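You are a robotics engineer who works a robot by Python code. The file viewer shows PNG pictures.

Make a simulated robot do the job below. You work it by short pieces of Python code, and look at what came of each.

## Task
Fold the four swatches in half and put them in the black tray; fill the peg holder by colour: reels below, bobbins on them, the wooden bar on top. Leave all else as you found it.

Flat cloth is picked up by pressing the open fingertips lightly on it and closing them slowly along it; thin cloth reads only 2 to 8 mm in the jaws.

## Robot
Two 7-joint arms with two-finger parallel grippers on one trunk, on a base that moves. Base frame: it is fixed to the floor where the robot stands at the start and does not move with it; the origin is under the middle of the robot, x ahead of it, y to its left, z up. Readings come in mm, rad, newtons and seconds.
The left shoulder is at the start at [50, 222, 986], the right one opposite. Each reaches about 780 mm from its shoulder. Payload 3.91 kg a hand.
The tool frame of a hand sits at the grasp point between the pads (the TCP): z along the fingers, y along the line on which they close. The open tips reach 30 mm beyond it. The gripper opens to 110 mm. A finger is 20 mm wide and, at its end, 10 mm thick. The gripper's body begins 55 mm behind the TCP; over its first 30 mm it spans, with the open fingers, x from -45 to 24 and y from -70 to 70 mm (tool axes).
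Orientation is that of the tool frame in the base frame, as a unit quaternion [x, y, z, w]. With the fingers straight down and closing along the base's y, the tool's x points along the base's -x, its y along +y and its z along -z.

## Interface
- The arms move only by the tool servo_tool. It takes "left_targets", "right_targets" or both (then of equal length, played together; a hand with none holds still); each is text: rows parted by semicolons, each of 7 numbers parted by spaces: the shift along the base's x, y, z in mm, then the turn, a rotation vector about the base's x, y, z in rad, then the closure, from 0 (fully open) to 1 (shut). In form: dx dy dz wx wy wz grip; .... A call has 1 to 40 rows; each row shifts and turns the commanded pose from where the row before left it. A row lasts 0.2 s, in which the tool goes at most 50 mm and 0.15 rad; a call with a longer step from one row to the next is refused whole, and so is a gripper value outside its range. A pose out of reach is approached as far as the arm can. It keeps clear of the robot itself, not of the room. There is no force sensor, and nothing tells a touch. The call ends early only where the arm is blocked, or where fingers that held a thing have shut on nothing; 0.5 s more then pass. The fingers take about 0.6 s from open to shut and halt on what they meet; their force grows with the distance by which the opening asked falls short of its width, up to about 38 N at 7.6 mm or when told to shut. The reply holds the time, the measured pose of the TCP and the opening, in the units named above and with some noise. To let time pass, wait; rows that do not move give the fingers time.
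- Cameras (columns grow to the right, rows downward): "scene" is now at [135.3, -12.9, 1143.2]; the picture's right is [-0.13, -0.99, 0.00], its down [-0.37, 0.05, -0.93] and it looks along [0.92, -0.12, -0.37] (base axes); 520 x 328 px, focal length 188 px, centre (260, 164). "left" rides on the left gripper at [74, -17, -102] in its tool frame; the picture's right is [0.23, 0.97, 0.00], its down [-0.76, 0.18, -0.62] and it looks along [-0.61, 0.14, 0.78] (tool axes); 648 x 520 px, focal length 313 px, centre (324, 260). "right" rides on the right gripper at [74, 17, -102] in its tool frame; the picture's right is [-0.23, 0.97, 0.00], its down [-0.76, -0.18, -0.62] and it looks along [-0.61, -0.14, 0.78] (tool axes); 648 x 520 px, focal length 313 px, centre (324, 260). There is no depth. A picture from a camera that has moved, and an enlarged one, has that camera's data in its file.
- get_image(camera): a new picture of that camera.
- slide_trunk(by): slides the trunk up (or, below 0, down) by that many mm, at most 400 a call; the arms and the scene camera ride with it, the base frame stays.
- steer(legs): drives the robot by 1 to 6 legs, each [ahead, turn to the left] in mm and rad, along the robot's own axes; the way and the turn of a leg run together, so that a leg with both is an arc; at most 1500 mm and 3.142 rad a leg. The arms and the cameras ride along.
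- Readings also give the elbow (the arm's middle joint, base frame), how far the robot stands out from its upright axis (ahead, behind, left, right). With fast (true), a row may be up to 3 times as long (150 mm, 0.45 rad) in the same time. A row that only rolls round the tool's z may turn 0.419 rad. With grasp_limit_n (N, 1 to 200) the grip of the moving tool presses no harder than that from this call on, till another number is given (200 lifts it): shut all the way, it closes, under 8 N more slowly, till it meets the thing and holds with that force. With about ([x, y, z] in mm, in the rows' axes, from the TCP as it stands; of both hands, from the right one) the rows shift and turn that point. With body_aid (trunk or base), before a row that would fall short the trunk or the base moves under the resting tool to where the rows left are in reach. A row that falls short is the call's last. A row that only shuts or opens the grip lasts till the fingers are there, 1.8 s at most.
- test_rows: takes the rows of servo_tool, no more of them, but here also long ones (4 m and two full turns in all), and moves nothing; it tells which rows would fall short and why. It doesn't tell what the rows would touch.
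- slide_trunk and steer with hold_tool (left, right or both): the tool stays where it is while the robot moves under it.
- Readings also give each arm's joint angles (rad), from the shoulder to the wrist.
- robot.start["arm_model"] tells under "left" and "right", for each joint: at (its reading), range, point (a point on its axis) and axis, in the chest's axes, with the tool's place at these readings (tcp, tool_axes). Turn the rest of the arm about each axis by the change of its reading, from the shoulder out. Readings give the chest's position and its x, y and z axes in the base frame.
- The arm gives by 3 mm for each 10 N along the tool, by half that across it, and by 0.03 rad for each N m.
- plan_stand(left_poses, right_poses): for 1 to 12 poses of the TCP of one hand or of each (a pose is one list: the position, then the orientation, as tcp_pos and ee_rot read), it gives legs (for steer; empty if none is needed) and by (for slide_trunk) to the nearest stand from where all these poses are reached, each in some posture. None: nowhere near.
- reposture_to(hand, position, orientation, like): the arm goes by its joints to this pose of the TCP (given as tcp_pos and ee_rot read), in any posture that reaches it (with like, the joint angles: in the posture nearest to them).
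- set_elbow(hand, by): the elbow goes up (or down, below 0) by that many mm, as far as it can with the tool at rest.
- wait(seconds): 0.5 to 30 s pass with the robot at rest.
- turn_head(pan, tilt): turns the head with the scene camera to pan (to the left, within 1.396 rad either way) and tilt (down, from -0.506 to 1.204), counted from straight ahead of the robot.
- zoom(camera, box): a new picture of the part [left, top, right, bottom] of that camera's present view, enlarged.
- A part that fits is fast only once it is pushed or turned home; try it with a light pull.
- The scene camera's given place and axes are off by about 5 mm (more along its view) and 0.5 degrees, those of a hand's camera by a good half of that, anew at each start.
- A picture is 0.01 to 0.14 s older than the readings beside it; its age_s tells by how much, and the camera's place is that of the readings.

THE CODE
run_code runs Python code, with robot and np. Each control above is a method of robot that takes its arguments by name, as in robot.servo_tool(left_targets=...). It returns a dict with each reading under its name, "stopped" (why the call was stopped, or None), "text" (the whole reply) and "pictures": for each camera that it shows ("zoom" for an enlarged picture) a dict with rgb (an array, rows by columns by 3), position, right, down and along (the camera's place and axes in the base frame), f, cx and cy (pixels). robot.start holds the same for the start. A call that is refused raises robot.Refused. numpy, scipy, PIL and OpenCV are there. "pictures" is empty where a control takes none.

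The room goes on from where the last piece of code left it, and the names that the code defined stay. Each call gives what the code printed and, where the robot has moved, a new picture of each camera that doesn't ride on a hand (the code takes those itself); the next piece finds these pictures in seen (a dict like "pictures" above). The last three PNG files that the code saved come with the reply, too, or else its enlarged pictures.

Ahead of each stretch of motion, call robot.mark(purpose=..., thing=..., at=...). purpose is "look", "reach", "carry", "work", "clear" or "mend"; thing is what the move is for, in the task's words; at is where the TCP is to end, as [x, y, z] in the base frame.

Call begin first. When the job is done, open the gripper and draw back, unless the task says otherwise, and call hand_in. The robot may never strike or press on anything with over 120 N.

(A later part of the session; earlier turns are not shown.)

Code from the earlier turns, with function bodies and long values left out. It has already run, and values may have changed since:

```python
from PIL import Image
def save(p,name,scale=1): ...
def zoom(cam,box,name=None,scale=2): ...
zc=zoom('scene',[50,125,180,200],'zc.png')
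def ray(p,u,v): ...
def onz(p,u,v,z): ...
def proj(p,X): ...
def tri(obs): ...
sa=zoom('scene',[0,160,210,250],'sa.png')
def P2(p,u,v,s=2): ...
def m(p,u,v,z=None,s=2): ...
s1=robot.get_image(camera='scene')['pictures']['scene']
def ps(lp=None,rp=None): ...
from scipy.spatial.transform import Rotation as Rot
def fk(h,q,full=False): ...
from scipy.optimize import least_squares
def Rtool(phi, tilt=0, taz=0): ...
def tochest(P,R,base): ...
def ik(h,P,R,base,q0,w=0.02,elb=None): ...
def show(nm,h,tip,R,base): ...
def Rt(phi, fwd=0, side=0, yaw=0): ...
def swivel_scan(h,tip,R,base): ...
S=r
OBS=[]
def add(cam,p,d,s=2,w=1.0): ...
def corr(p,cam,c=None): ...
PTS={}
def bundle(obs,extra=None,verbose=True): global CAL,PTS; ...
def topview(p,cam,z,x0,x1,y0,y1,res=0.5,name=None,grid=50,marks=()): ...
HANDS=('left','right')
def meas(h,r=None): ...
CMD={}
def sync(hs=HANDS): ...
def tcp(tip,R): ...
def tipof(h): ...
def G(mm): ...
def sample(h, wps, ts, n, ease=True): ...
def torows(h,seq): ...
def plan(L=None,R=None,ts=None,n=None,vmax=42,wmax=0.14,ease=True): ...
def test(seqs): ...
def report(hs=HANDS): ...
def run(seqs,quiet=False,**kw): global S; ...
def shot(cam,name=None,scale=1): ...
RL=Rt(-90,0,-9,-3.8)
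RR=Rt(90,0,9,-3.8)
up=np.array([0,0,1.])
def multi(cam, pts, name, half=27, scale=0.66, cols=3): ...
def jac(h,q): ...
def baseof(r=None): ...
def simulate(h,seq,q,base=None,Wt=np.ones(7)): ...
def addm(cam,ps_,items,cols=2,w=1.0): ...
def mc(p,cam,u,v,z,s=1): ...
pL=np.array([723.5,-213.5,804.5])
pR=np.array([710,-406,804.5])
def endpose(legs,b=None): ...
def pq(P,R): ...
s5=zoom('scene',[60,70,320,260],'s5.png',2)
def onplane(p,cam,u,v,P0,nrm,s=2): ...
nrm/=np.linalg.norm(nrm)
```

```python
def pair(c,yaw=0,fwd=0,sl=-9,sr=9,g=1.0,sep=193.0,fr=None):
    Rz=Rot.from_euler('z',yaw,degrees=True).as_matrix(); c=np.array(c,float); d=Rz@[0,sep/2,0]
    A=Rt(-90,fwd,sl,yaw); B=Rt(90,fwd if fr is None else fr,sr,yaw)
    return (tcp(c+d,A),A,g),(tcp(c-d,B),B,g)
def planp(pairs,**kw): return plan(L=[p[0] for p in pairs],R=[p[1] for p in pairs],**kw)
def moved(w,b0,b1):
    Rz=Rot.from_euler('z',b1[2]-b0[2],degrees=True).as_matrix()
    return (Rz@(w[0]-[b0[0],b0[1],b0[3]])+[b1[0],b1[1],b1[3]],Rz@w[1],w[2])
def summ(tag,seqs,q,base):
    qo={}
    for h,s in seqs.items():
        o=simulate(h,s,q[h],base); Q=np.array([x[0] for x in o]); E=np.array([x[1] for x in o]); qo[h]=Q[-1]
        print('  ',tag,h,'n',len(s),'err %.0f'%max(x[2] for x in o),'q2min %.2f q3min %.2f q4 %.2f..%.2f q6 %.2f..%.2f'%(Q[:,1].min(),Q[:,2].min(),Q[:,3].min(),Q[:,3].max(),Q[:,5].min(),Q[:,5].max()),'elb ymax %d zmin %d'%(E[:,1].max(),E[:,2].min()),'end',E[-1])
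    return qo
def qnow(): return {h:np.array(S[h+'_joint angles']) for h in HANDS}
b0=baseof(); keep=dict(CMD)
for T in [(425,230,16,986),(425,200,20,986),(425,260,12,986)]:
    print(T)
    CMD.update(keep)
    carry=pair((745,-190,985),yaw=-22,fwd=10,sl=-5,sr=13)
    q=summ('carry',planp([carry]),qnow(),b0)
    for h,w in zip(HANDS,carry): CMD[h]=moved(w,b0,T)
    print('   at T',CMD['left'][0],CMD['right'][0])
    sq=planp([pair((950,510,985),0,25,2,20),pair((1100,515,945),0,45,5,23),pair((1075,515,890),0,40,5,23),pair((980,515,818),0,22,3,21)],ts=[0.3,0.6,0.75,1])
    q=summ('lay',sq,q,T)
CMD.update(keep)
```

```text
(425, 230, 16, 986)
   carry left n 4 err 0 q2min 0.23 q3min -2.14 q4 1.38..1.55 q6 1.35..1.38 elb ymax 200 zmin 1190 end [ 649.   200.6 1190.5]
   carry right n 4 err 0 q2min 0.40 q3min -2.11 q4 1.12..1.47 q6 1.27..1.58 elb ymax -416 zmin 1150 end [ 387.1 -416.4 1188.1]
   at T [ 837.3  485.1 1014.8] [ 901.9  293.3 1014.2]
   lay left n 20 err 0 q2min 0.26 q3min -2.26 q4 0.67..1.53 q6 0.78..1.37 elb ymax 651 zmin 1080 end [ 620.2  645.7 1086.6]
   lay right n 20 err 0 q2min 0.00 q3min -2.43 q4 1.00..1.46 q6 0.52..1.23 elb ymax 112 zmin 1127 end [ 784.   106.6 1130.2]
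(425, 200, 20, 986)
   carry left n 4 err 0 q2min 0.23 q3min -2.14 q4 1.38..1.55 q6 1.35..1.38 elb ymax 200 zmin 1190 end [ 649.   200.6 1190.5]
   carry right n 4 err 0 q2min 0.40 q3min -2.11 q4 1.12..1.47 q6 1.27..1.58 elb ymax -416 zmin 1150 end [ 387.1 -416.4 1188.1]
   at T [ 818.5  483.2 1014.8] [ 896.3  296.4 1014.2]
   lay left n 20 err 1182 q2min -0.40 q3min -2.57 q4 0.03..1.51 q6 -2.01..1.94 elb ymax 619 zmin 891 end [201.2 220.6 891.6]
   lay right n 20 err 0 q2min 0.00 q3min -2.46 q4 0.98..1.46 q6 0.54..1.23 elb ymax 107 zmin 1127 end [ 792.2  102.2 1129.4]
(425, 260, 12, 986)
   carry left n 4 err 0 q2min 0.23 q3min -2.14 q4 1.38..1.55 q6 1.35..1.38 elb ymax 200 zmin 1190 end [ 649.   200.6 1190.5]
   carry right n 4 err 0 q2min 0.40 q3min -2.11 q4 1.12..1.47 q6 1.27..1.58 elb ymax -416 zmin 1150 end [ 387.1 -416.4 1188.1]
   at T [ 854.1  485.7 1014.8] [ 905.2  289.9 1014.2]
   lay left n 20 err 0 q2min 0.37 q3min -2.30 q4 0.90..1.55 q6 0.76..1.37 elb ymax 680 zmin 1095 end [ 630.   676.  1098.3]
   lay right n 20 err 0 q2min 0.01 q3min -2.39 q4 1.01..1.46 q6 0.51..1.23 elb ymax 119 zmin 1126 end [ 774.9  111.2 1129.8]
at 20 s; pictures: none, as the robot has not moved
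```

```python
def boxpts(x0,x1,y0,y1,z0,z1,st=8):
    g=[np.linspace(a,b,max(2,int(abs(b-a)/st)+1)) for a,b in ((x0,x1),(y0,y1),(z0,z1))]
    P=np.stack(np.meshgrid(*g,indexing='ij'),-1).reshape(-1,3)
    k=np.isin(P[:,0],[x0,x1])|np.isin(P[:,1],[y0,y1])|np.isin(P[:,2],[z0,z1]); return P[k]
def handparts(h,o):
    cy=-17 if h=='left' else 17
    fing=np.vstack([boxpts(-10,10,s*o/2,s*(o/2+10),10,30,4) for s in (1,-1)]+[boxpts(-11,11,s*o/2,s*(o/2+15),-55,10,4) for s in (1,-1)])
    body=np.vstack([boxpts(-24,24,-70,70,-85,-55),boxpts(-45,-24,-35,35,-110,-58),boxpts(-28,28,-72,72,-115,-85),boxpts(-45,45,-45,45,-235,-115,12)])
    cam=boxpts(55,108,cy-26,cy+26,-138,-95)
    return {'fing':fing,'body':body,'cam':cam}
def world(h,w,parts=('fing','body','cam'),o=None):
    hp=handparts(h,max(2.5,110*(1-w[2])) if o is None else o); return np.vstack([hp[k] for k in parts])@w[1].T+w[0]
def dbox(P,lo,hi): return np.linalg.norm(np.maximum(np.maximum(np.array(lo)-P,P-np.array(hi)),0),axis=1).min()
from scipy.spatial import cKDTree
TRAY=dict(x0=927,x1=1165,y0=362,y1=695,z=833)
def trayclear(P):
    t=TRAY; w=6
    return min(dbox(P,[t['x0'],t['y0'],800],[t['x0']+w,t['y1'],t['z']]),dbox(P,[t['x1']-w,t['y0'],800],[t['x1'],t['y1'],t['z']]),dbox(P,[t['x0'],t['y0'],800],[t['x1'],t['y0']+w,t['z']]),dbox(P,[t['x0'],t['y1']-w,800],[t['x1'],t['y1'],t['z']]))
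def clear2(seqs):
    a=[];b=[];c=[]
    for wl,wr in zip(seqs['left'],seqs['right']):
        A=world('left',wl);B=world('right',wr)
        a.append(cKDTree(A).query(B)[0].min()); b.append(min(trayclear(A),trayclear(B))); c.append(A[:,1].max())
    print('   hands apart %.0f tray rim %.0f hand ymax %.0f'%(min(a),min(b),max(c)))
for T,sl in [((425,190,16,986),12),((425,190,20,986),14),((425,210,16,986),12),((425,170,16,986),16)]:
    print(T,sl)
    CMD.update(keep)
    carry=pair((755,-190,985),yaw=-22,fwd=10,sl=-4,sr=13)
    q=summ('carry',planp([carry]),qnow(),b0)
    for h,w in zip(HANDS,carry): CMD[h]=moved(w,b0,T)
    sq=planp([pair((950,500,985),0,20,sl-4,sl+12),pair((1095,512,940),0,48,sl,sl+16),pair((1070,512,885),0,40,sl,sl+16),pair((980,512,818),0,18,sl-2,sl+14)],ts=[0.3,0.6,0.75,1])
    q=summ('lay',sq,q,T); clear2(sq)
CMD.update(keep)
```

```text
(425, 190, 16, 986) 12
   carry left n 4 err 0 q2min 0.23 q3min -2.15 q4 1.37..1.51 q6 1.36..1.39 elb ymax 194 zmin 1189 end [ 650.9  194.3 1189.6]
   carry right n 4 err 0 q2min 0.37 q3min -2.11 q4 1.10..1.42 q6 1.28..1.58 elb ymax -412 zmin 1150 end [ 395.4 -412.  1186. ]
   lay left n 20 err 0 q2min 0.30 q3min -2.29 q4 0.76..1.48 q6 0.73..1.40 elb ymax 600 zmin 1080 end [ 631.6  593.6 1083.9]
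   lay right n 20 err 0 q2min -0.06 q3min -2.41 q4 0.96..1.40 q6 0.46..1.24 elb ymax 91 zmin 1103 end [ 794.    77.9 1103.7]
   hands apart 15 tray rim 22 hand ymax 638
(425, 190, 20, 986) 14
   carry left n 4 err 0 q2min 0.23 q3min -2.15 q4 1.37..1.51 q6 1.36..1.39 elb ymax 194 zmin 1189 end [ 650.9  194.3 1189.6]
   carry right n 4 err 0 q2min 0.37 q3min -2.11 q4 1.10..1.42 q6 1.28..1.58 elb ymax -412 zmin 1150 end [ 395.4 -412.  1186. ]
   lay left n 20 err 0 q2min 0.14 q3min -2.28 q4 0.57..1.46 q6 0.75..1.40 elb ymax 594 zmin 1070 end [ 630.3  576.4 1077. ]
   lay right n 20 err 0 q2min 0.04 q3min -2.47 q4 1.10..1.41 q6 0.38..1.24 elb ymax 84 zmin 1113 end [ 807.8   70.4 1113.5]
   hands apart 15 tray rim 21 hand ymax 634
(425, 210, 16, 986) 12
   carry left n 4 err 0 q2min 0.23 q3min -2.15 q4 1.37..1.51 q6 1.36..1.39 elb ymax 194 zmin 1189 end [ 650.9  194.3 1189.6]
   carry right n 4 err 0 q2min 0.37 q3min -2.11 q4 1.10..1.42 q6 1.28..1.58 elb ymax -412 zmin 1150 end [ 395.4 -412.  1186. ]
   lay left n 20 err 0 q2min 0.28 q3min -2.30 q4 0.81..1.48 q6 0.72..1.40 elb ymax 616 zmin 1085 end [ 634.2  607.7 1088.6]
   lay right n 20 err 0 q2min -0.00 q3min -2.43 q4 1.05..1.41 q6 0.43..1.24 elb ymax 94 zmin 1110 end [ 796.1   79.9 1111. ]
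   hands apart 15 tray rim 22 hand ymax 638
(425, 170, 16, 986) 16
   carry left n 4 err 0 q2min 0.23 q3min -2.15 q4 1.37..1.51 q6 1.36..1.39 elb ymax 194 zmin 1189 end [ 650.9  194.3 1189.6]
   carry right n 4 err 0 q2min 0.37 q3min -2.11 q4 1.10..1.42 q6 1.28..1.58 elb ymax -412 zmin 1150 end [ 395.4 -412.  1186. ]
   lay left n 20 err 0 q2min 0.28 q3min -2.33 q4 0.72..1.48 q6 0.73..1.41 elb ymax 581 zmin 1080 end [ 632.8  572.  1084.1]
   lay right n 20 err 0 q2min -0.06 q3min -2.37 q4 0.90..1.39 q6 0.43..1.23 elb ymax 75 zmin 1093 end [ 796.6   62.8 1093.7]
   hands apart 16 tray rim 19 hand ymax 631
at 20 s; pictures: none, as the robot has not moved
```

```python
CMD.update(keep)
carry=pair((755,-190,985),yaw=-22,fwd=10,sl=-5,sr=14)
sq=planp([carry],n=7); print(test(sq)); clear2(sq)
robot.mark(purpose='carry',thing='yellow swatch',at=[980,608,845])
run(sq)
l6=shot('left','l6.png',1.5); r6=shot('right')
```

```text
every row is in reach
   hands apart 18 tray rim 484 hand ymax -4
rows 7
left tip [ 791.5 -101.1  984.8] err [ 0.3 -0.5 -0.2] roterr 0.003 open 2.5 elbow [652.0, 197.0, 1189.0] q [2.45, 0.48, -2.14, 1.52, -0.89, 1.38, -0.73]
right tip [ 719.  -278.8  985. ] err [0.2 0.7 0. ] roterr 0.004 open 2.5 elbow [394.0, -415.0, 1185.0] q [2.39, 0.38, -2.09, 1.43, -0.77, 1.26, -0.8]
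t 21.5 chest [298.0, -21.7, 986.6] stopped None
at 22 s; pictures: scene, l6.png
```

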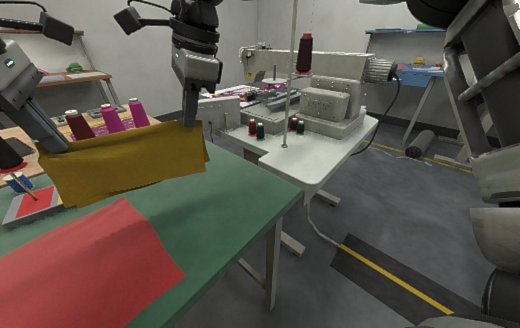

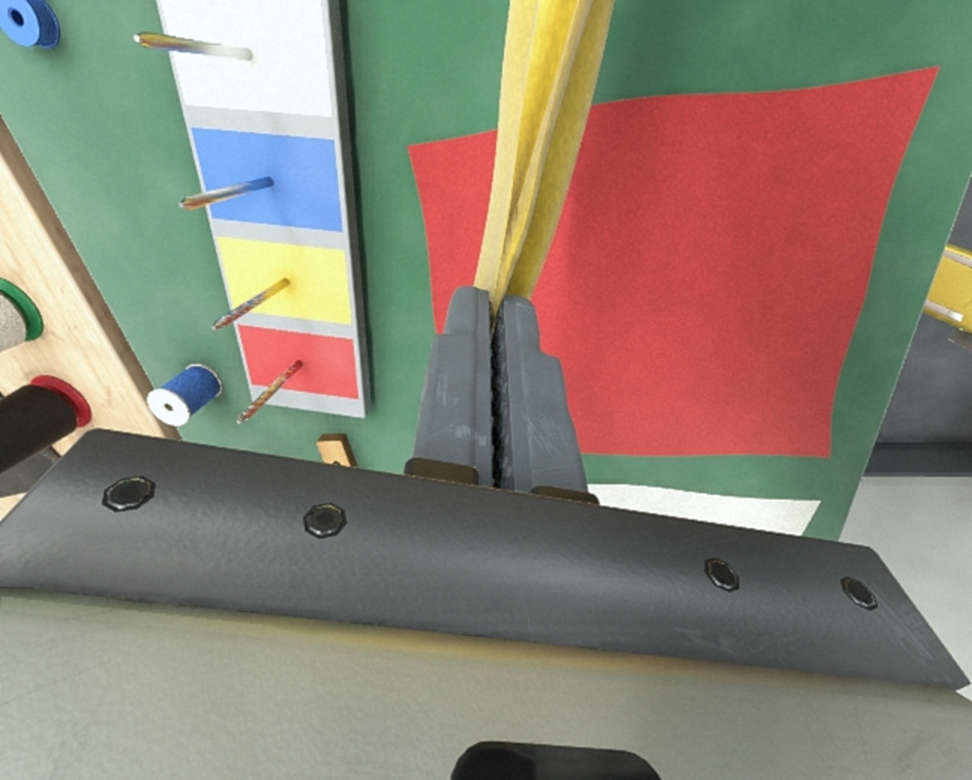

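```python
l6a=zoom('left',[0,0,260,160],'a.png',2); l6b=zoom('left',[60,130,280,320],'b.png',2); l6c=zoom('left',[480,200,648,380],'c.png',1)
def solve_legs(target,kind,fix):
    def mk(x):
        if kind=='rev': return [[fix,x[0]],[x[1],x[2]]]
        if kind=='turn': return [[0,x[0]],[x[1],x[2]]]
    s=least_squares(lambda x:(endpose(mk(x))[0]-target)*[1,1,5],[1.0,300,-0.5],x_scale=[1,300,1]); return [[round(float(a),1),round(float(b),3)] for a,b in mk(s.x)]
def sweep(legs,pts):
    b=baseof(); e,tr=endpose(legs); out=[]
    for P in pts:
        W=np.array([moved((np.array(P,float),np.eye(3),0),b,(x,y,th,b[3]))[0] for x,y,th in tr]); out.append((np.round(W[:,:2].min(0)).tolist(),np.round(W[:,:2].max(0)).tolist()))
    return e,out
for d in (-120,-160,-200):
    lg=solve_legs(np.array([420,180,16]),'rev',d); print(lg,endpose(lg[:1])[0],sweep(lg,[CMD['left'][0],CMD['right'][0],S['left_elbow'],S['right_elbow']]))
```

```text
[[-120.0, 1.9], [349.7, -1.192]] [208.9 -72.9  84.3] (array([420., 180.,  16.]), [([121.0, -47.0], [840.0, 539.0]), ([324.0, -242.0], [905.0, 433.0]), ([-113.0, 191.0], [624.0, 578.0]), ([425.0, -402.0], [749.0, 145.0])])
[[-160.0, 1.79], [379.8, -1.082]] [173.4 -84.4  78. ] (array([420., 180.,  16.]), [([140.0, -49.0], [840.0, 523.0]), ([340.0, -243.0], [905.0, 405.0]), ([-117.0, 214.0], [624.0, 577.0]), ([421.0, -402.0], [749.0, 95.0])])
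[[-200.0, 1.675], [409.8, -0.967]] [135.1 -92.2  71.4] (array([420.1, 180. ,  16. ]), [([158.0, -51.0], [840.0, 507.0]), ([353.0, -245.0], [905.0, 375.0]), ([-119.0, 230.0], [623.0, 576.0]), ([417.0, -402.0], [749.0, 45.0])])
at 22 s; pictures: a.png, b.png, c.png
```

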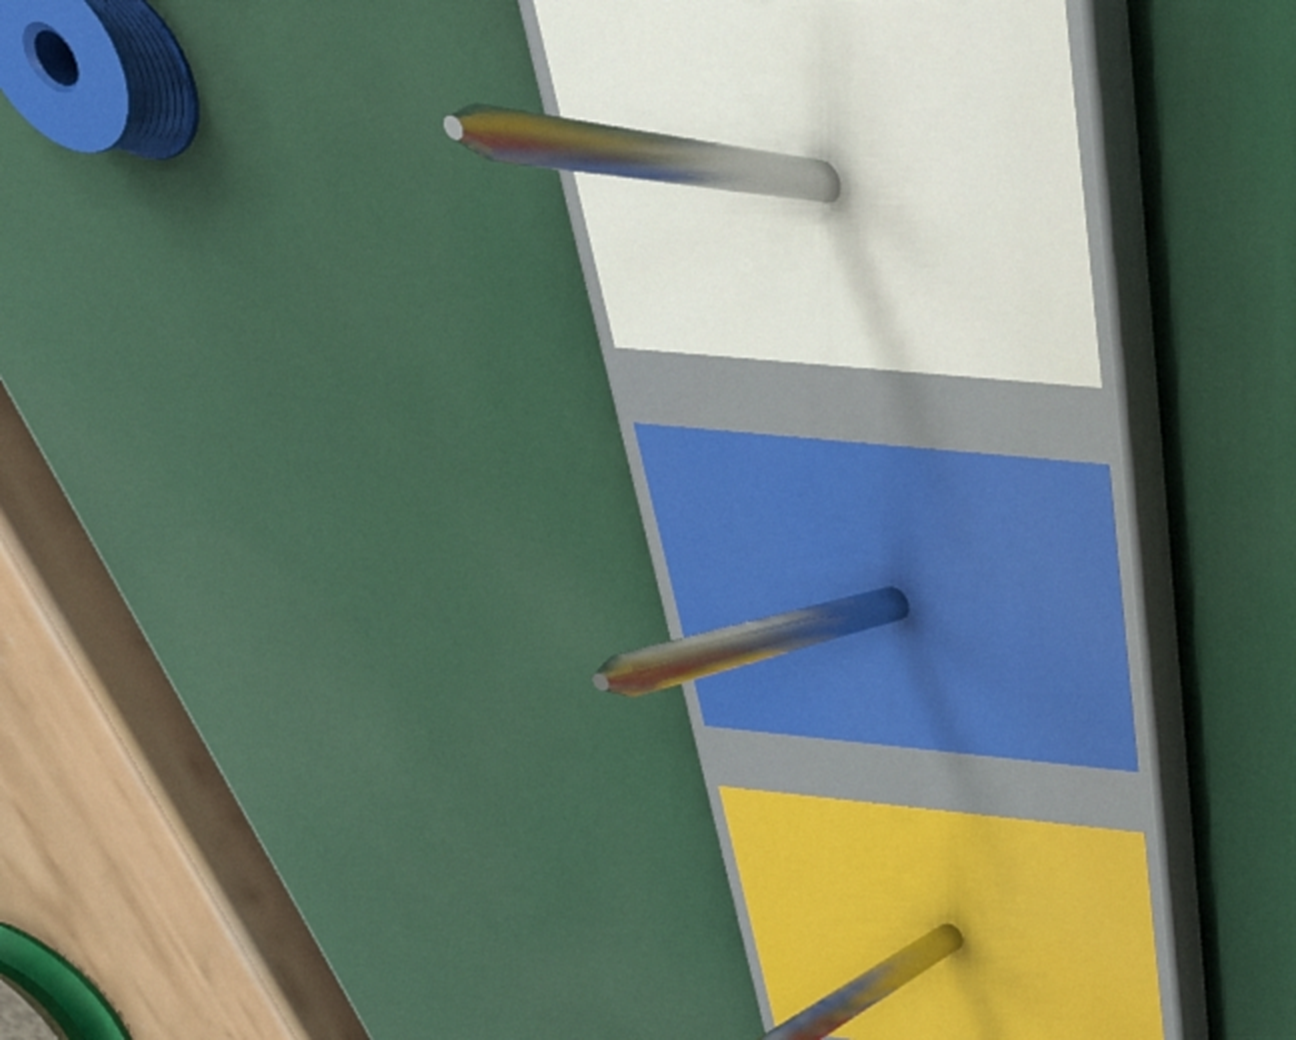

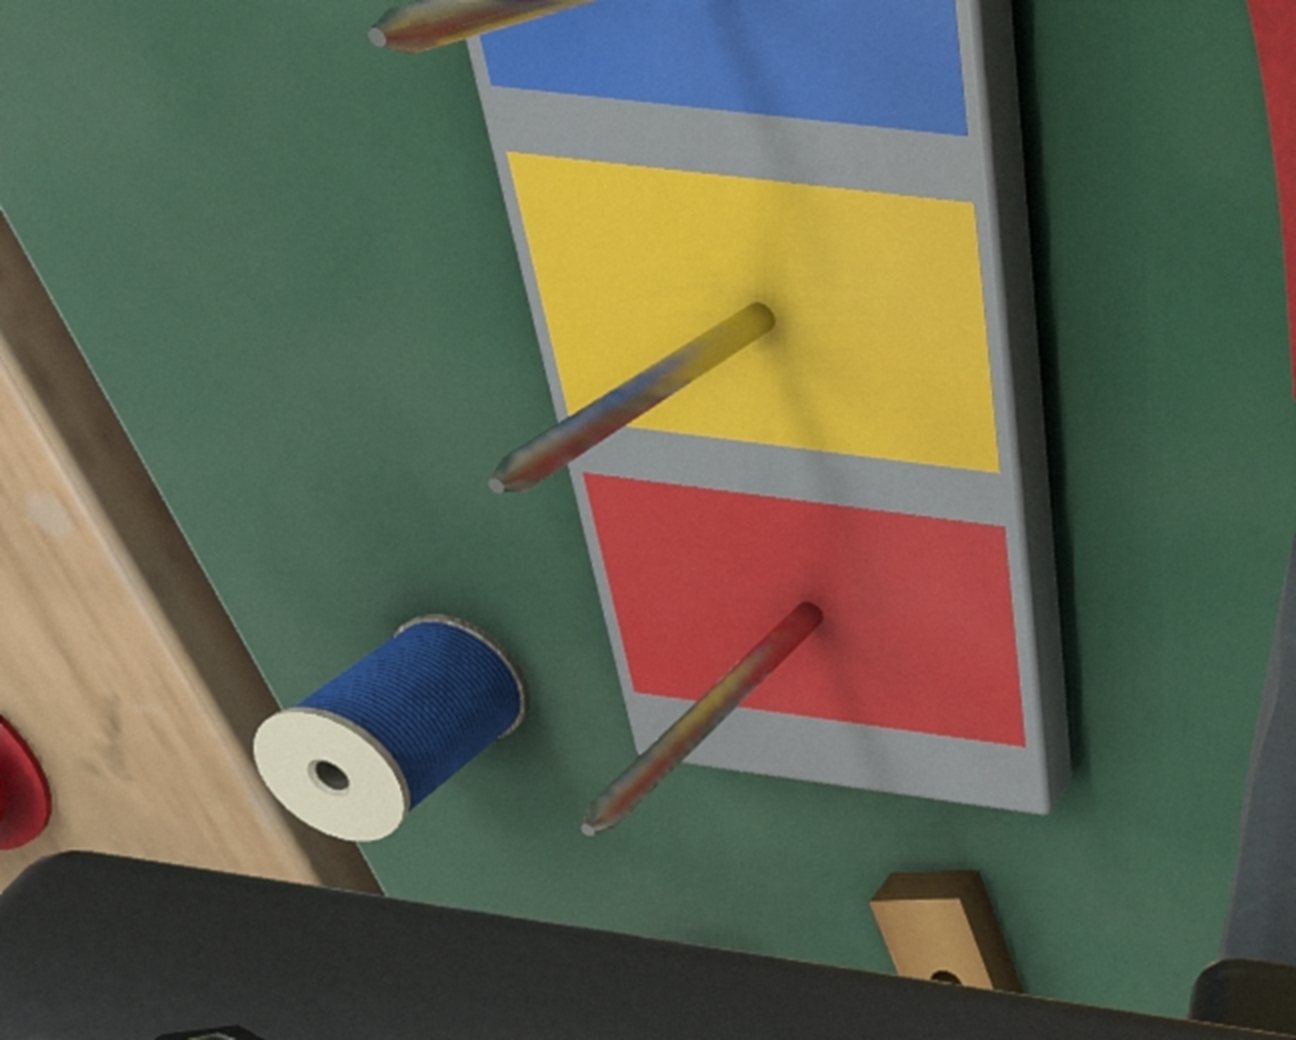

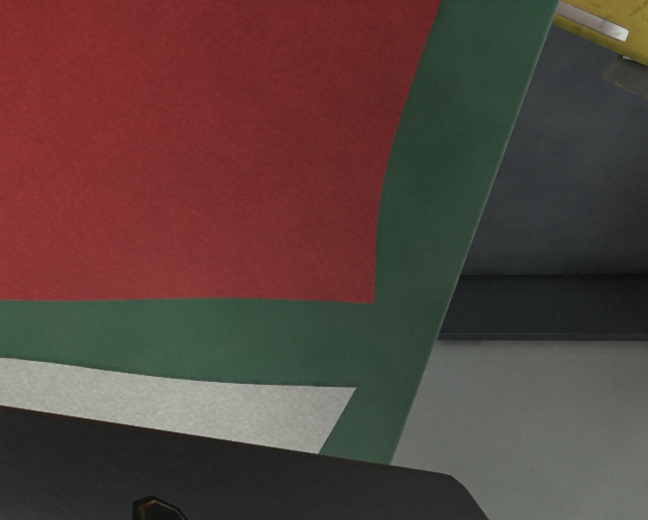

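```python
add('left',l6a,{'tipW':(453,127),'tipB':(601,682),'bobB':(52,55),'pWfl':(614,347),'pWnl':(1102,387),'pBfr':(634,422),'pBnr':(1110,464),'pBnl':(1138,772),'pBfl':(704,726),'pYfr':(719,786),'pYnr':(1144,832)})
add('left',l6b,{'tipB':(377,38),'tipY':(496,486),'tipR':(588,830),'reelB':(329,776),'pYfr':(507,151),'pYnr':(974,203),'pYnl':(1000,473),'pRfr':(583,473),'pRnr':(1005,527),'pRnl':(1025,747),'pRfl':(635,692)})
add('left',l6c,{'Rnl':(374,303),'Wnr':(356,388)},1)
# drop the coarse tip marks made on pointed silhouettes
OBS=[(o[:5]+(0.3,)) if (o[0].startswith('tip') and o[2]['f']<2000 and o[1]=='scene') or (o[0].startswith('tip') and abs(o[2]['position'][0]-725.7)<1) else o for o in OBS]
SD=bundle(OBS)
for n in PTS:
    if n[0] in 'RW' or n[:3] in('tip','ree','bob','bar'): print(n,PTS[n],SD[n])
print('wall foot',mc(l6c,'left',470,275,0),mc(l6c,'left',640,275,0),'table edge',mc(l6c,'left',555,10,800.5),mc(l6c,'left',392,460,800.5))
print('wall',mc(s1,'scene',306,440,0,2),mc(s1,'scene',385,327,0,2),mc(s1,'scene',484,190,0,2),'table',mc(s1,'scene',227,80,800.5,2),mc(s1,'scene',350,8,800.5,2))
```

```text
scene [-0.4 -2.3 -8.2] [0.04, -0.34, 0.02] sd [0.7 1.6 1. ] [0.06, 0.05, 0.06]
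left [-1.3 -1.4  3.7] [-0.12, 0.17, -0.12] sd [0.5 1.  1.3] [0.08, 0.08, 0.04]
right [1.2 1.8 3.8] [0.09, -0.05, -0.08] sd [0.8 1.1 1.4] [0.14, 0.1, 0.09]
rms px 0.3423353611410479 [('Rnl', 'right', [0.6, -1.8]), ('Yfr', 'scene', [-1.2, -0.1]), ('Yfl', 'scene', [-0.7, -0.7]), ('pYnr', 'scene', [-1.3, -0.1]), ('Rnl', 'scene', [-0.4, 0.7]), ('Yfl', 'scene', [-0.8, -0.1])]
Wnr [580.2 155.2 802.6] [0.4 0.3 1.6]
Wfr [861.6 131.1 802.1] [0.6 0.5 1.7]
Rnl [582.1 109.3 802.5] [0.4 0.3 1.6]
Rfl [864.7 104.9 802.7] [0.6 0.5 1.7]
Rfr [ 863.1 -146.7  804. ] [0.3 0.2 1.7]
Rnr [ 581.  -141.4  802.9] [0.4 0.4 1.6]
reelW [895.  158.8 846.7] [0.7 0.7 1.6]
bobW [1066.9  236.7  815.5] [1.6 1.1 1.9]
bobR [1073.3  182.8  815.6] [1.8 1.  2. ]
reelB [1093.2    7.1  846.5] [1.4 0.6 1.9]
bar1 [988.4  96.3 814.1] [1.3 0.7 2. ]
bar3 [989.8 228.6 813.3] [1.2 1.1 1.8]
tipR [981.  -11.7 901.5] [1.5 0.9 2.1]
reelY [1011.1 -390.8  850.1] [12.1  5.5  5.2]
bobB [1077.3 -246.2  816.8] [1.7 0.6 2.2]
tipY [967.5 -75.8 900.8] [1.6 0.6 2.3]
tipB [ 952.7 -140.3  901.3] [2.2 0.3 3. ]
tipW [ 938.5 -204.7  901.3] [2.1 0.6 3.1]
wall foot [ 15.9 731.5   0. ] [-181.1  738.8    0. ] table edge [551.3 -11.2 800.5] [556.7 201.2 800.5]
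wall [182.9 726.3   0. ] [605.3 716.7   0. ] [1407.1  684.7    0. ] table [572.6 712.4 800.5] [906.4 699.8 800.5]
at 22 s; pictures: none, as the robot has not moved
```

```python
def drive(legs,**kw):
    global S
    b0=baseof(); S=robot.steer(legs=legs,**kw); b1=baseof()
    print('base',np.round(b1,1),'stopped',S['stopped'],'stands out',S['stands out'])
    if S['stopped']: print(S['text'])
    for h in HANDS:
        w=moved(CMD[h],b0,b1); print(h,'pred-meas',w[0]-meas(h)[0]); CMD[h]=w
    sync()
robot.mark(purpose='carry',thing='yellow swatch',at=[980,608,845])
robot.turn_head(pan=0.15,tilt=0.65)
lg=solve_legs(np.array([420,180,16]),'rev',-160)
drive(lg); report()
s7=shot('scene','s7.png',2); l7=shot('left','l7.png'); r7=shot('right','r7.png')
```

```text
base [414.4 174.1  16.3 986.6] stopped None stands out [530.0, 290.0, 420.0, 390.0]
left pred-meas [-0.6  0.7  0.5]
right pred-meas [ 0.3  0.4 -0. ]
left tip [839.8 436.2 984.5] err [0. 0. 0.] roterr 0.000 open 2.5 elbow [539.1, 572.0, 1188.0] q [2.45, 0.49, -2.14, 1.52, -0.9, 1.38, -0.73]
right tip [901.  254.  985.1] err [0. 0. 0.] roterr 0.000 open 2.5 elbow [745.0, -62.0, 1184.0] q [2.38, 0.39, -2.09, 1.43, -0.77, 1.26, -0.81]
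t 30.9 chest [414.4, 174.1, 986.6] stopped None
at 32 s; pictures: scene, s7.png, l7.png, r7.png
```

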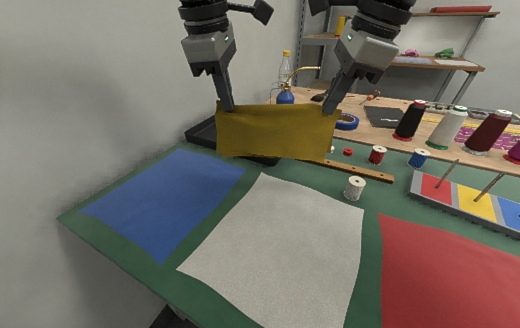

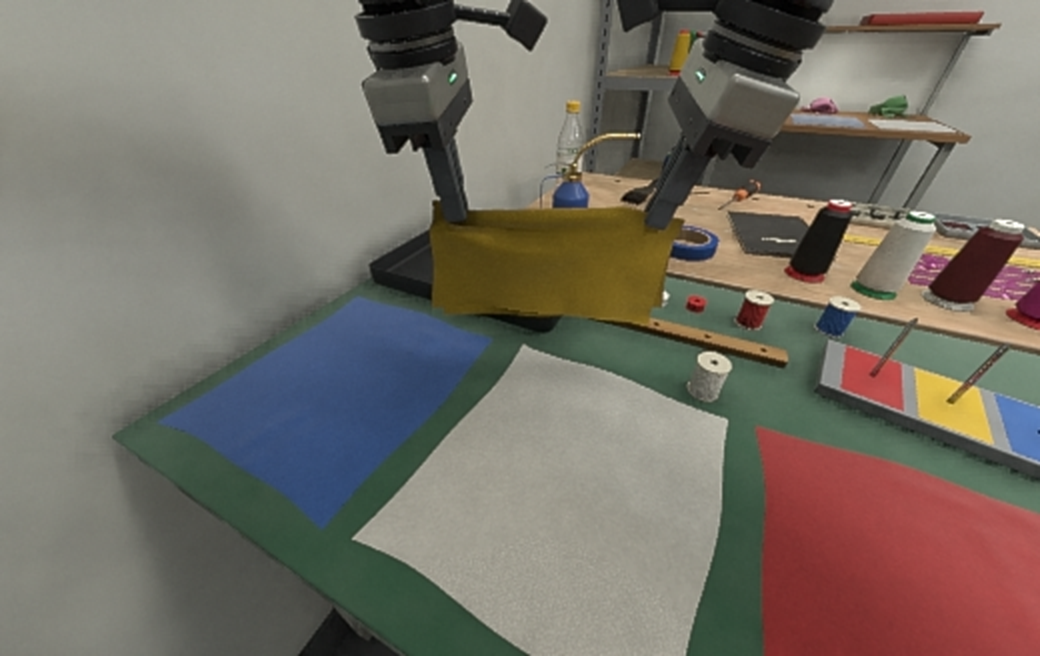

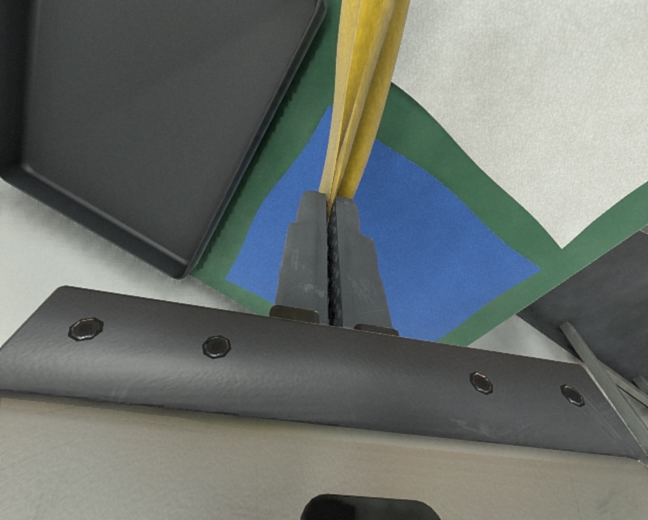

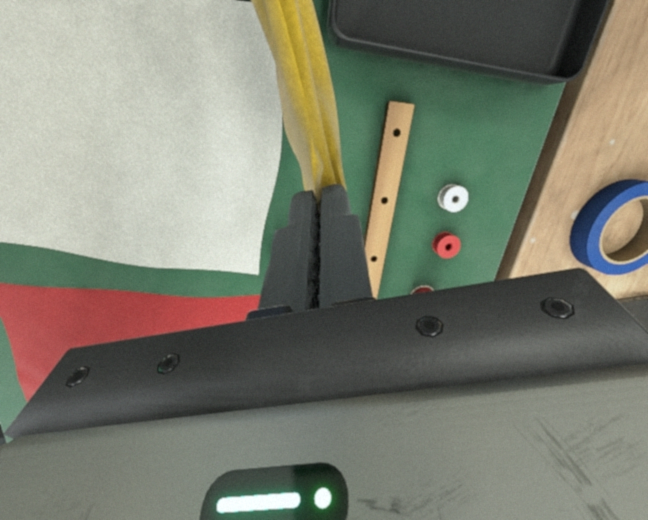

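```python
l7a=zoom('left',[0,0,360,300],'a.png',2); r7a=zoom('right',[310,0,610,310],'b.png',2); s7a=zoom('scene',[270,110,520,250],'c.png',2)
l7b=zoom('left',[360,60,600,300]); s7b=zoom('scene',[50,110,290,290]); r7b=zoom('right',[160,200,320,330])
```

```text
at 32 s; pictures: a.png, b.png, c.png
```

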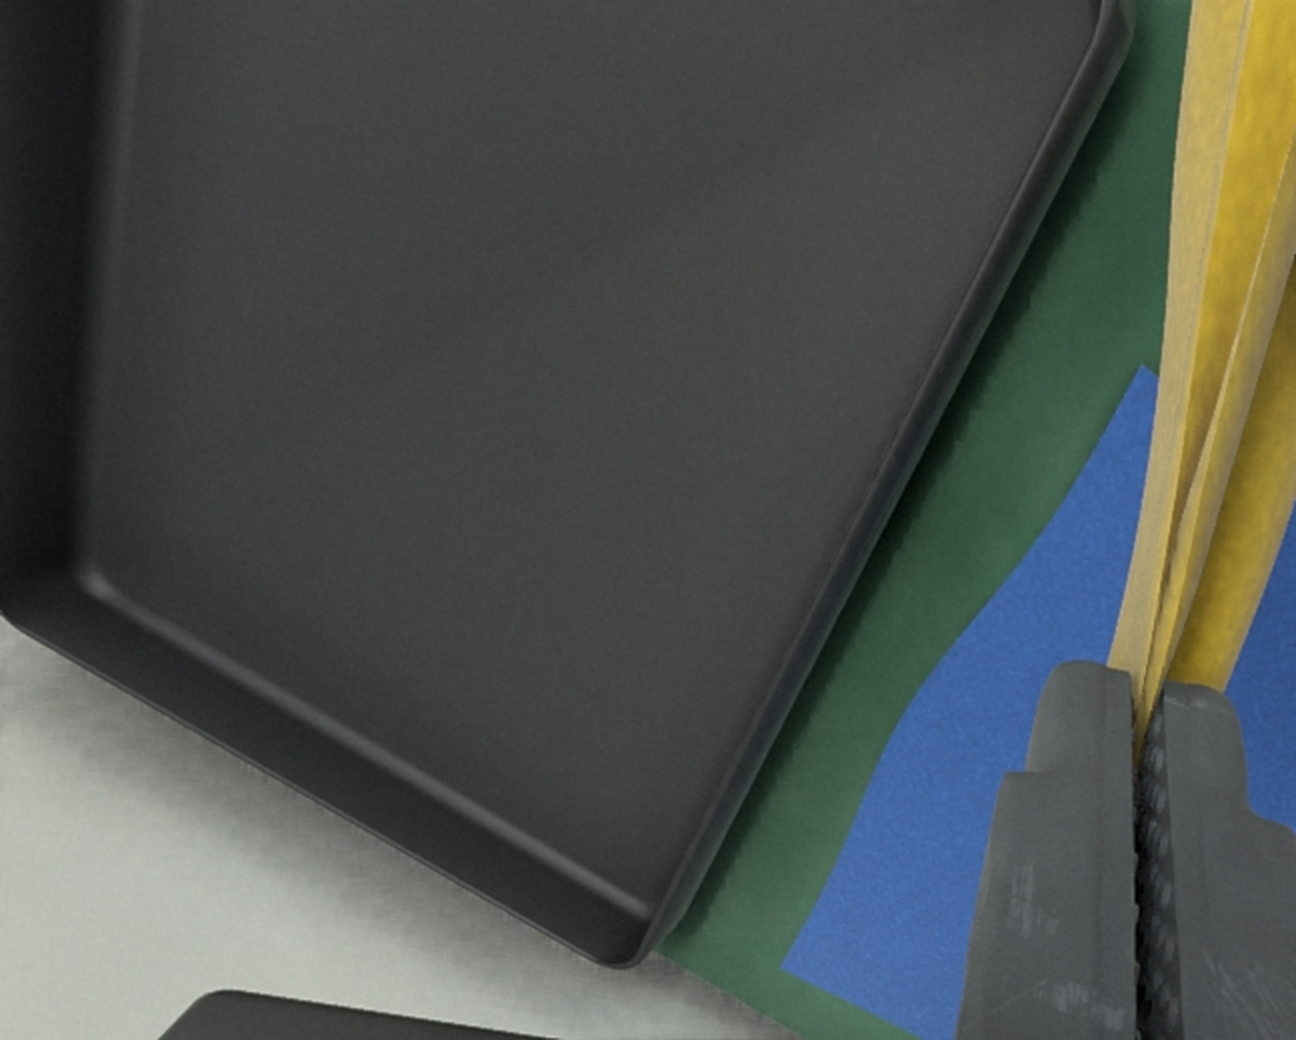

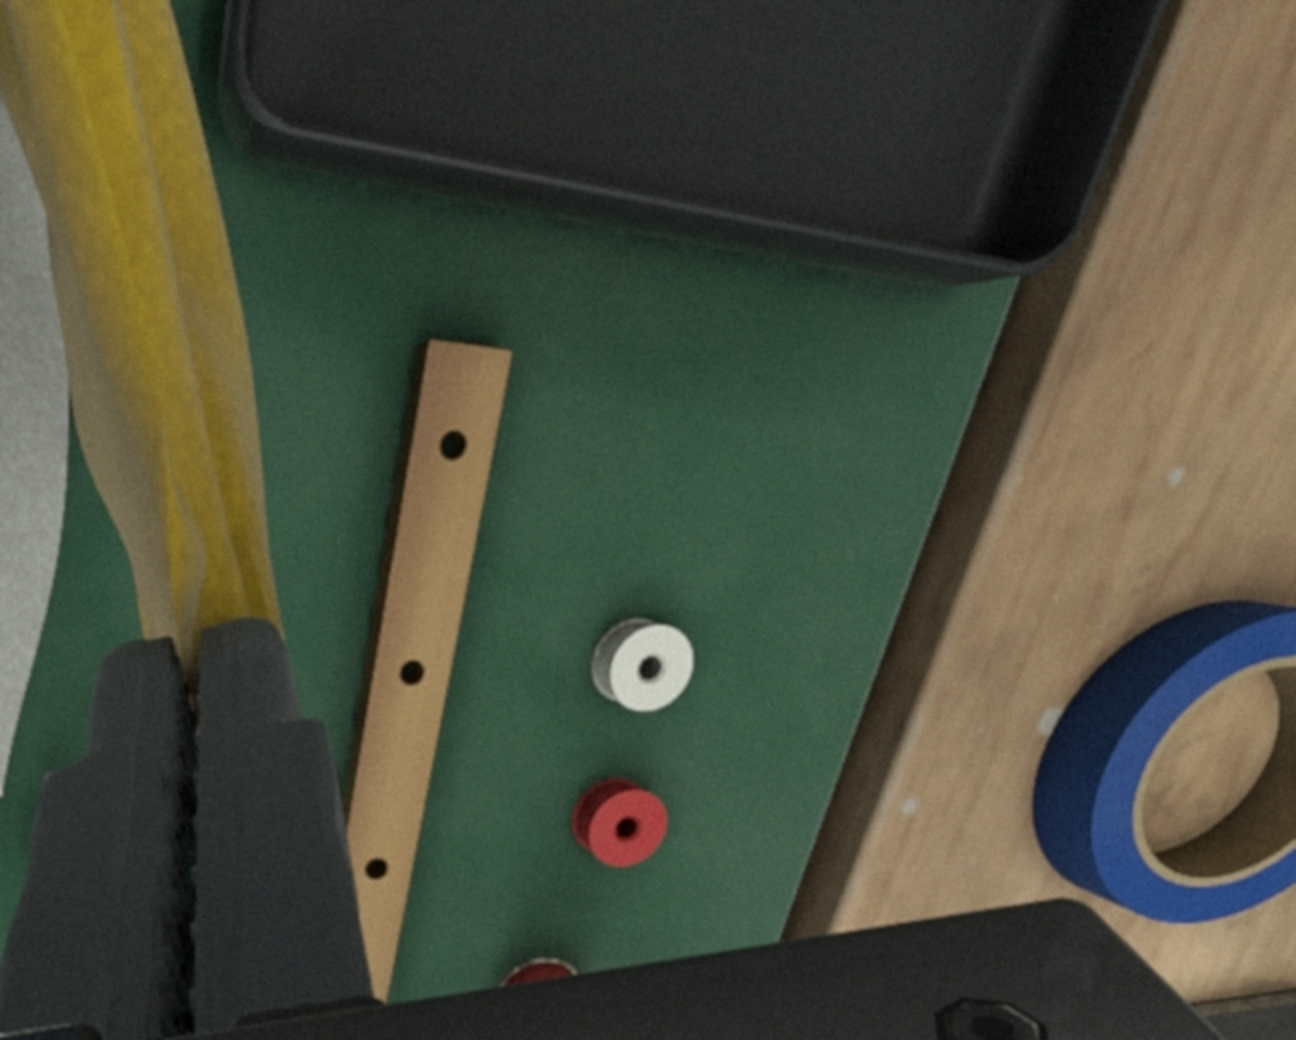

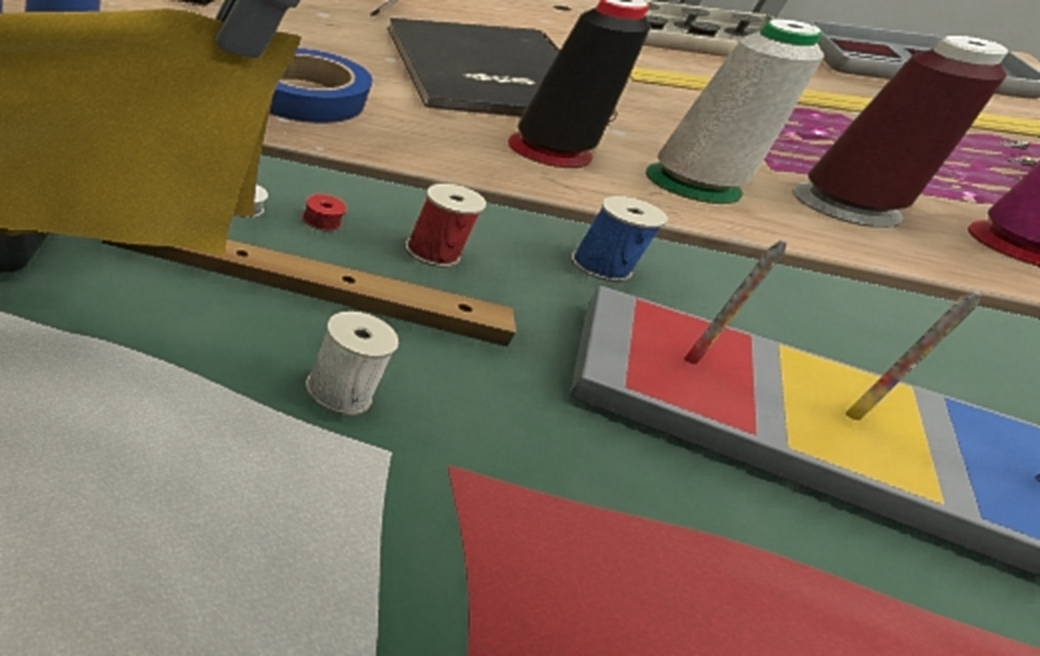

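```python
add('right',r7a,{'bar4':(453,444),'bar3':(412,672),'bar2':(376,868),'bobW':(651,668),'bobR':(626,827)})
add('scene',s7a,{'reelW':(362,333),'reelR':(457,198),'reelB':(634,211),'bobR':(327,205),'bar1':(465,308),'bar2':(348,279),'bar3':(242,254),'Wfr':(391,452),'Rfl':(448,466),
 'pRfl':(636,299),'pRfr':(752,333),'pRnr':(756,434),'pRnl':(626,387),'pYfl':(779,344),'pYfr':(913,385),'pYnr':(944,504),'pYnl':(788,446),'pBfl':(944,397),'pBnl':(980,518)})
add('left',l7a,{'Bfr':(1142,364),'Bfl':(780,968)})
add('left',l7,{'Wnl':(562,248),'Bnr':(540,269)},1); add('right',r7,{'Wfr':(258,274)},1)
add('scene',s7,{'Wnl':(352,539),'Wfl':(524,345),'Bnr':(323,528),'Bfr':(493,340),'Bfl':(357,297),'Bnl':(160,424)})
SD=bundle(OBS)
for n in PTS:
    if n[0] in 'RWB' or n[:3] in('tip','ree','bob','bar'): print(n,PTS[n],SD[n])
A,_,_=topview(l7,'left',833,880,1220,320,740,name='a.png')
B,_,_=topview(r7,'right',833,880,1220,320,740,name='b.png')
im=np.hstack([np.asarray(Image.open('a.png')),np.asarray(Image.open('b.png'))]).astype(float); Image.fromarray((255*(im/255)**0.6).astype('uint8')).save('a.png')
print('floor',mc(l7a,'left',90,580,804,2),mc(l7a,'left',645,912,804,2),mc(l7a,'left',130,20,804,2),mc(r7a,'right',975,240,804,2))
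print('rim near',tri([(corr(l7a,'left'),1112/2,10/2),(corr(r7a,'right'),262/2,108/2)]))
print('wall',mc(s7,'scene',113,437,800.5,2),mc(s7,'scene',365,280,800.5,2))
```

```text
scene [-0.2 -2.4 -8.3] [0.06, -0.35, 0.03] sd [0.5 0.8 0.8] [0.04, 0.04, 0.02]
left [-1.4 -1.1  3.4] [-0.12, 0.18, -0.13] sd [0.5 0.8 1. ] [0.08, 0.07, 0.03]
right [1.7 1.6 3.5] [0.0, -0.06, -0.11] sd [0.7 0.9 1.1] [0.12, 0.09, 0.08]
rms px 0.37047054937063506 [('Rnl', 'right', [0.4, -1.8]), ('Wnl', 'left', [0.0, 1.4]), ('Bfr', 'scene', [1.4, 0.2]), ('pRfr', 'scene', [-0.5, 1.1]), ('Yfr', 'scene', [-1.2, -0.2]), ('Yfl', 'scene', [-0.7, -0.7])]
Wnr [580.1 155.2 803.1] [0.4 0.3 1.2]
Wfr [861.5 131.1 802.5] [0.4 0.4 1.3]
Wfl [877.  380.  807.9] [5.1 2.7 3.3]
Wnl [598.2 406.4 802.5] [0.6 0.5 1.4]
Bnr [594.3 435.6 801.9] [0.5 0.5 1.3]
Bfr [876.  424.7 803.7] [0.5 0.5 1.8]
Bfl [881.7 676.9 802.2] [0.6 1.3 1.8]
Rnl [582.  109.2 802.9] [0.3 0.3 1.2]
Rfl [864.6 104.8 803.1] [0.5 0.4 1.3]
Rfr [ 863.  -146.7  804.5] [0.3 0.2 1.3]
Rnr [ 581.  -141.4  803.3] [0.4 0.3 1.1]
reelW [895.  159.  846.9] [0.6 0.5 1.3]
bobW [1066.1  236.3  816.4] [0.7 0.4 1.4]
bobR [1072.3  182.6  816.3] [0.8 0.4 1.4]
reelR [1060.8  109.8  848.1] [3.1 0.6 1.9]
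reelB [1093.     7.1  847.1] [0.9 0.4 1.4]
bar1 [988.3  96.3 814.5] [0.9 0.4 1.4]
bar3 [989.3 228.4 814. ] [0.5 0.4 1.3]
tipR [980.9 -11.7 902. ] [1.5 0.9 1.9]
reelY [1011.1 -390.8  850.5] [11.9  5.4  4.9]
bobB [1077.2 -246.1  817.3] [1.7 0.6 1.9]
tipY [967.4 -75.8 901.2] [1.6 0.6 2. ]
tipB [ 952.7 -140.2  901.7] [2.2 0.3 2.8]
tipW [ 938.5 -204.7  901.6] [2.1 0.6 2.9]
bar2 [988.9 162.3 814. ] [0.6 0.4 1.4]
floor [1145.8  677.5  804. ] [935.2 684.3 804. ] [1142.1  500.4  804. ] [1138.6  365.4  804. ]
rim near (array([922.5, 367.3, 810.1]), [2.5, 2.5])
wall [568.6 709.9 800.5] [929.5 707.3 800.5]
at 32 s; pictures: b.png, a.png
```

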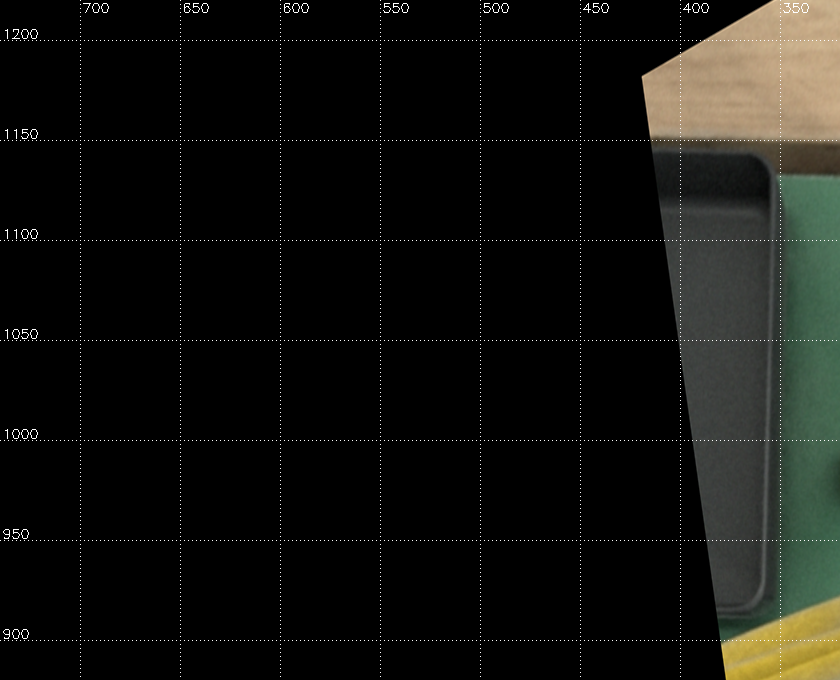

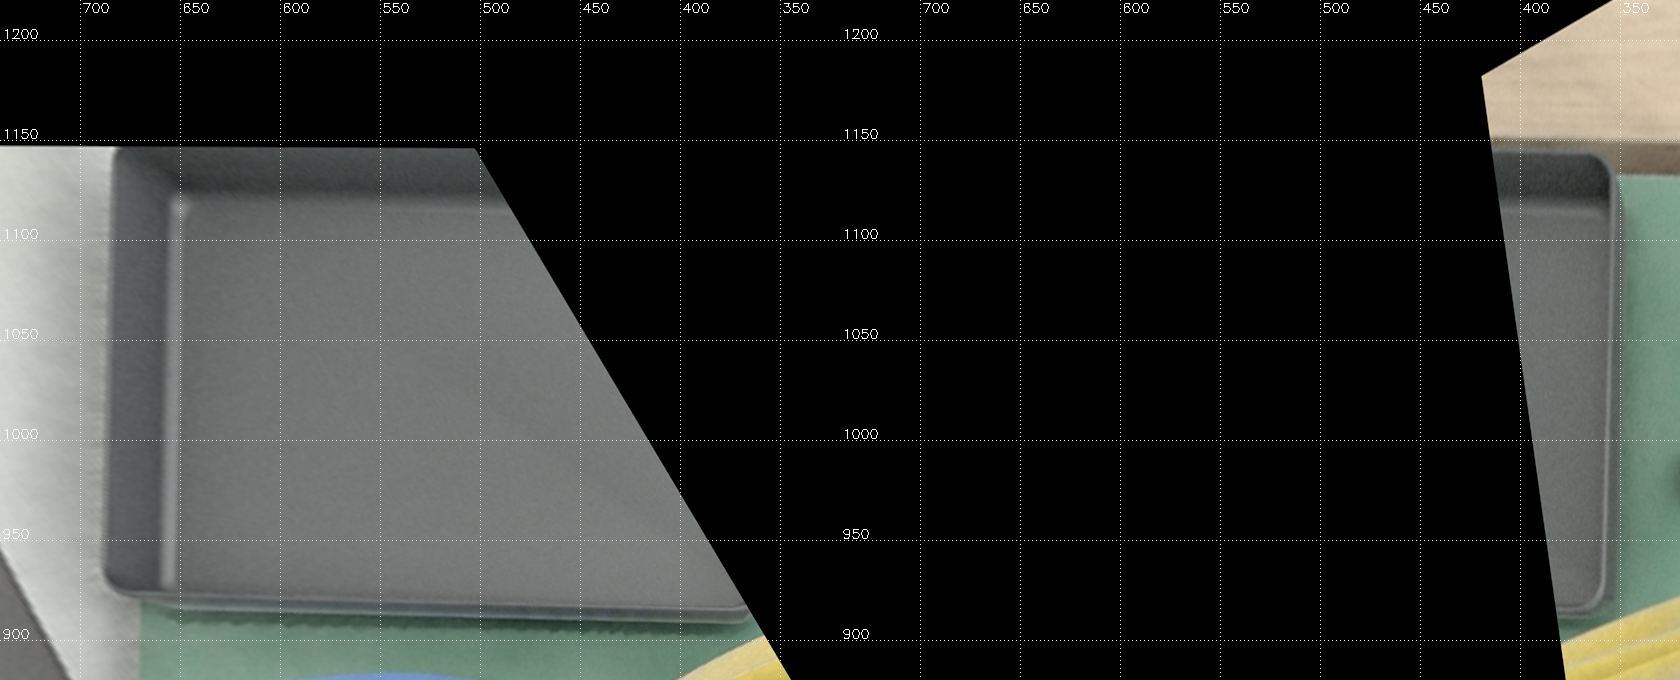

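```python
TRAY.update(x0=916,x1=1150,y0=356,y1=689,z=837)
YAW=-1.3
def over(sl=14,x=1102,y=511,z=945): return [pair((965,470,985),-3,24,sl-8,sl+12),pair((x,y,z),YAW,48,sl,sl+19)]
sq=planp(over(),ts=[0.5,1]); print(test(sq)); q=summ('over',sq,qnow(),baseof()); clear2(sq)
keep=dict(CMD)
for h in HANDS: CMD[h]=sq[h][-1]
lay=[pair((1068,511,905),YAW,41,14,32),pair((972,512,817),YAW,22,12,30)]
sq2=planp(lay,ts=[0.3,1],n=12); q=summ('lay',sq2,q,baseof()); clear2(sq2)
for h in HANDS: print(h,'lowest',world(h,sq2[h][-1])[:,2].min(), world(h,sq2[h][-1],o=26)[:,2].min(),trayclear(world(h,sq2[h][-1],o=26)))
CMD.update(keep)
print(test({h:sq[h]+sq2[h] for h in HANDS}))
```

```text
every row is in reach
   over left n 10 err 0 q2min 0.22 q3min -2.17 q4 0.54..1.46 q6 0.77..1.38 elb ymax 578 zmin 1069 end [ 658.   526.4 1069.5]
   over right n 10 err 0 q2min -0.04 q3min -2.31 q4 0.87..1.42 q6 0.46..1.20 elb ymax 77 zmin 1106 end [ 778.    77.1 1106.4]
   hands apart 21 tray rim 95 hand ymax 632
   lay left n 12 err 0 q2min 0.24 q3min -2.32 q4 0.59..1.10 q6 0.77..0.95 elb ymax 585 zmin 1072 end [ 613.   585.7 1085.3]
   lay right n 12 err 0 q2min -0.04 q3min -2.34 q4 0.89..1.25 q6 0.46..0.50 elb ymax 76 zmin 1107 end [ 779.9   69.3 1108.7]
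   hands apart 30 tray rim 20 hand ymax 636
left lowest 810.8579521950519 806.4563247224149 12.52882757979755
right lowest 808.149756551237 803.7481290786001 8.141488482601732
every row is in reach
at 32 s; pictures: scene
```

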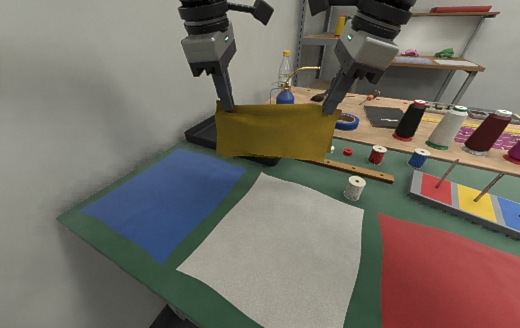

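```python
sq=planp([pair((965,480,988),-3,24,6,26),pair((1102,511,942),YAW,48,14,33)],ts=[0.5,1],n=14)
run(sq)
s8=zoom('scene',[140,50,340,190],'s8.png',2); l8=shot('left','l8.png'); r8=shot('right','r8.png')
```

```text
rows 14
left tip [1104.6  606.7  941.4] err [ 0.5 -0.7 -0.5] roterr 0.005 open 2.5 elbow [659.0, 528.0, 1067.0] q [1.88, 0.22, -2.14, 0.54, -1.27, 0.77, -1.42]
right tip [1099.2  415.6  941.4] err [-0.4  1.1 -0.4] roterr 0.007 open 2.5 elbow [785.0, 72.0, 1096.0] q [1.99, -0.01, -2.2, 0.86, -1.29, 0.51, -0.55]
t 34.9 chest [414.7, 174.2, 986.7] stopped None
at 36 s; pictures: scene, s8.png, l8.png, r8.png
```

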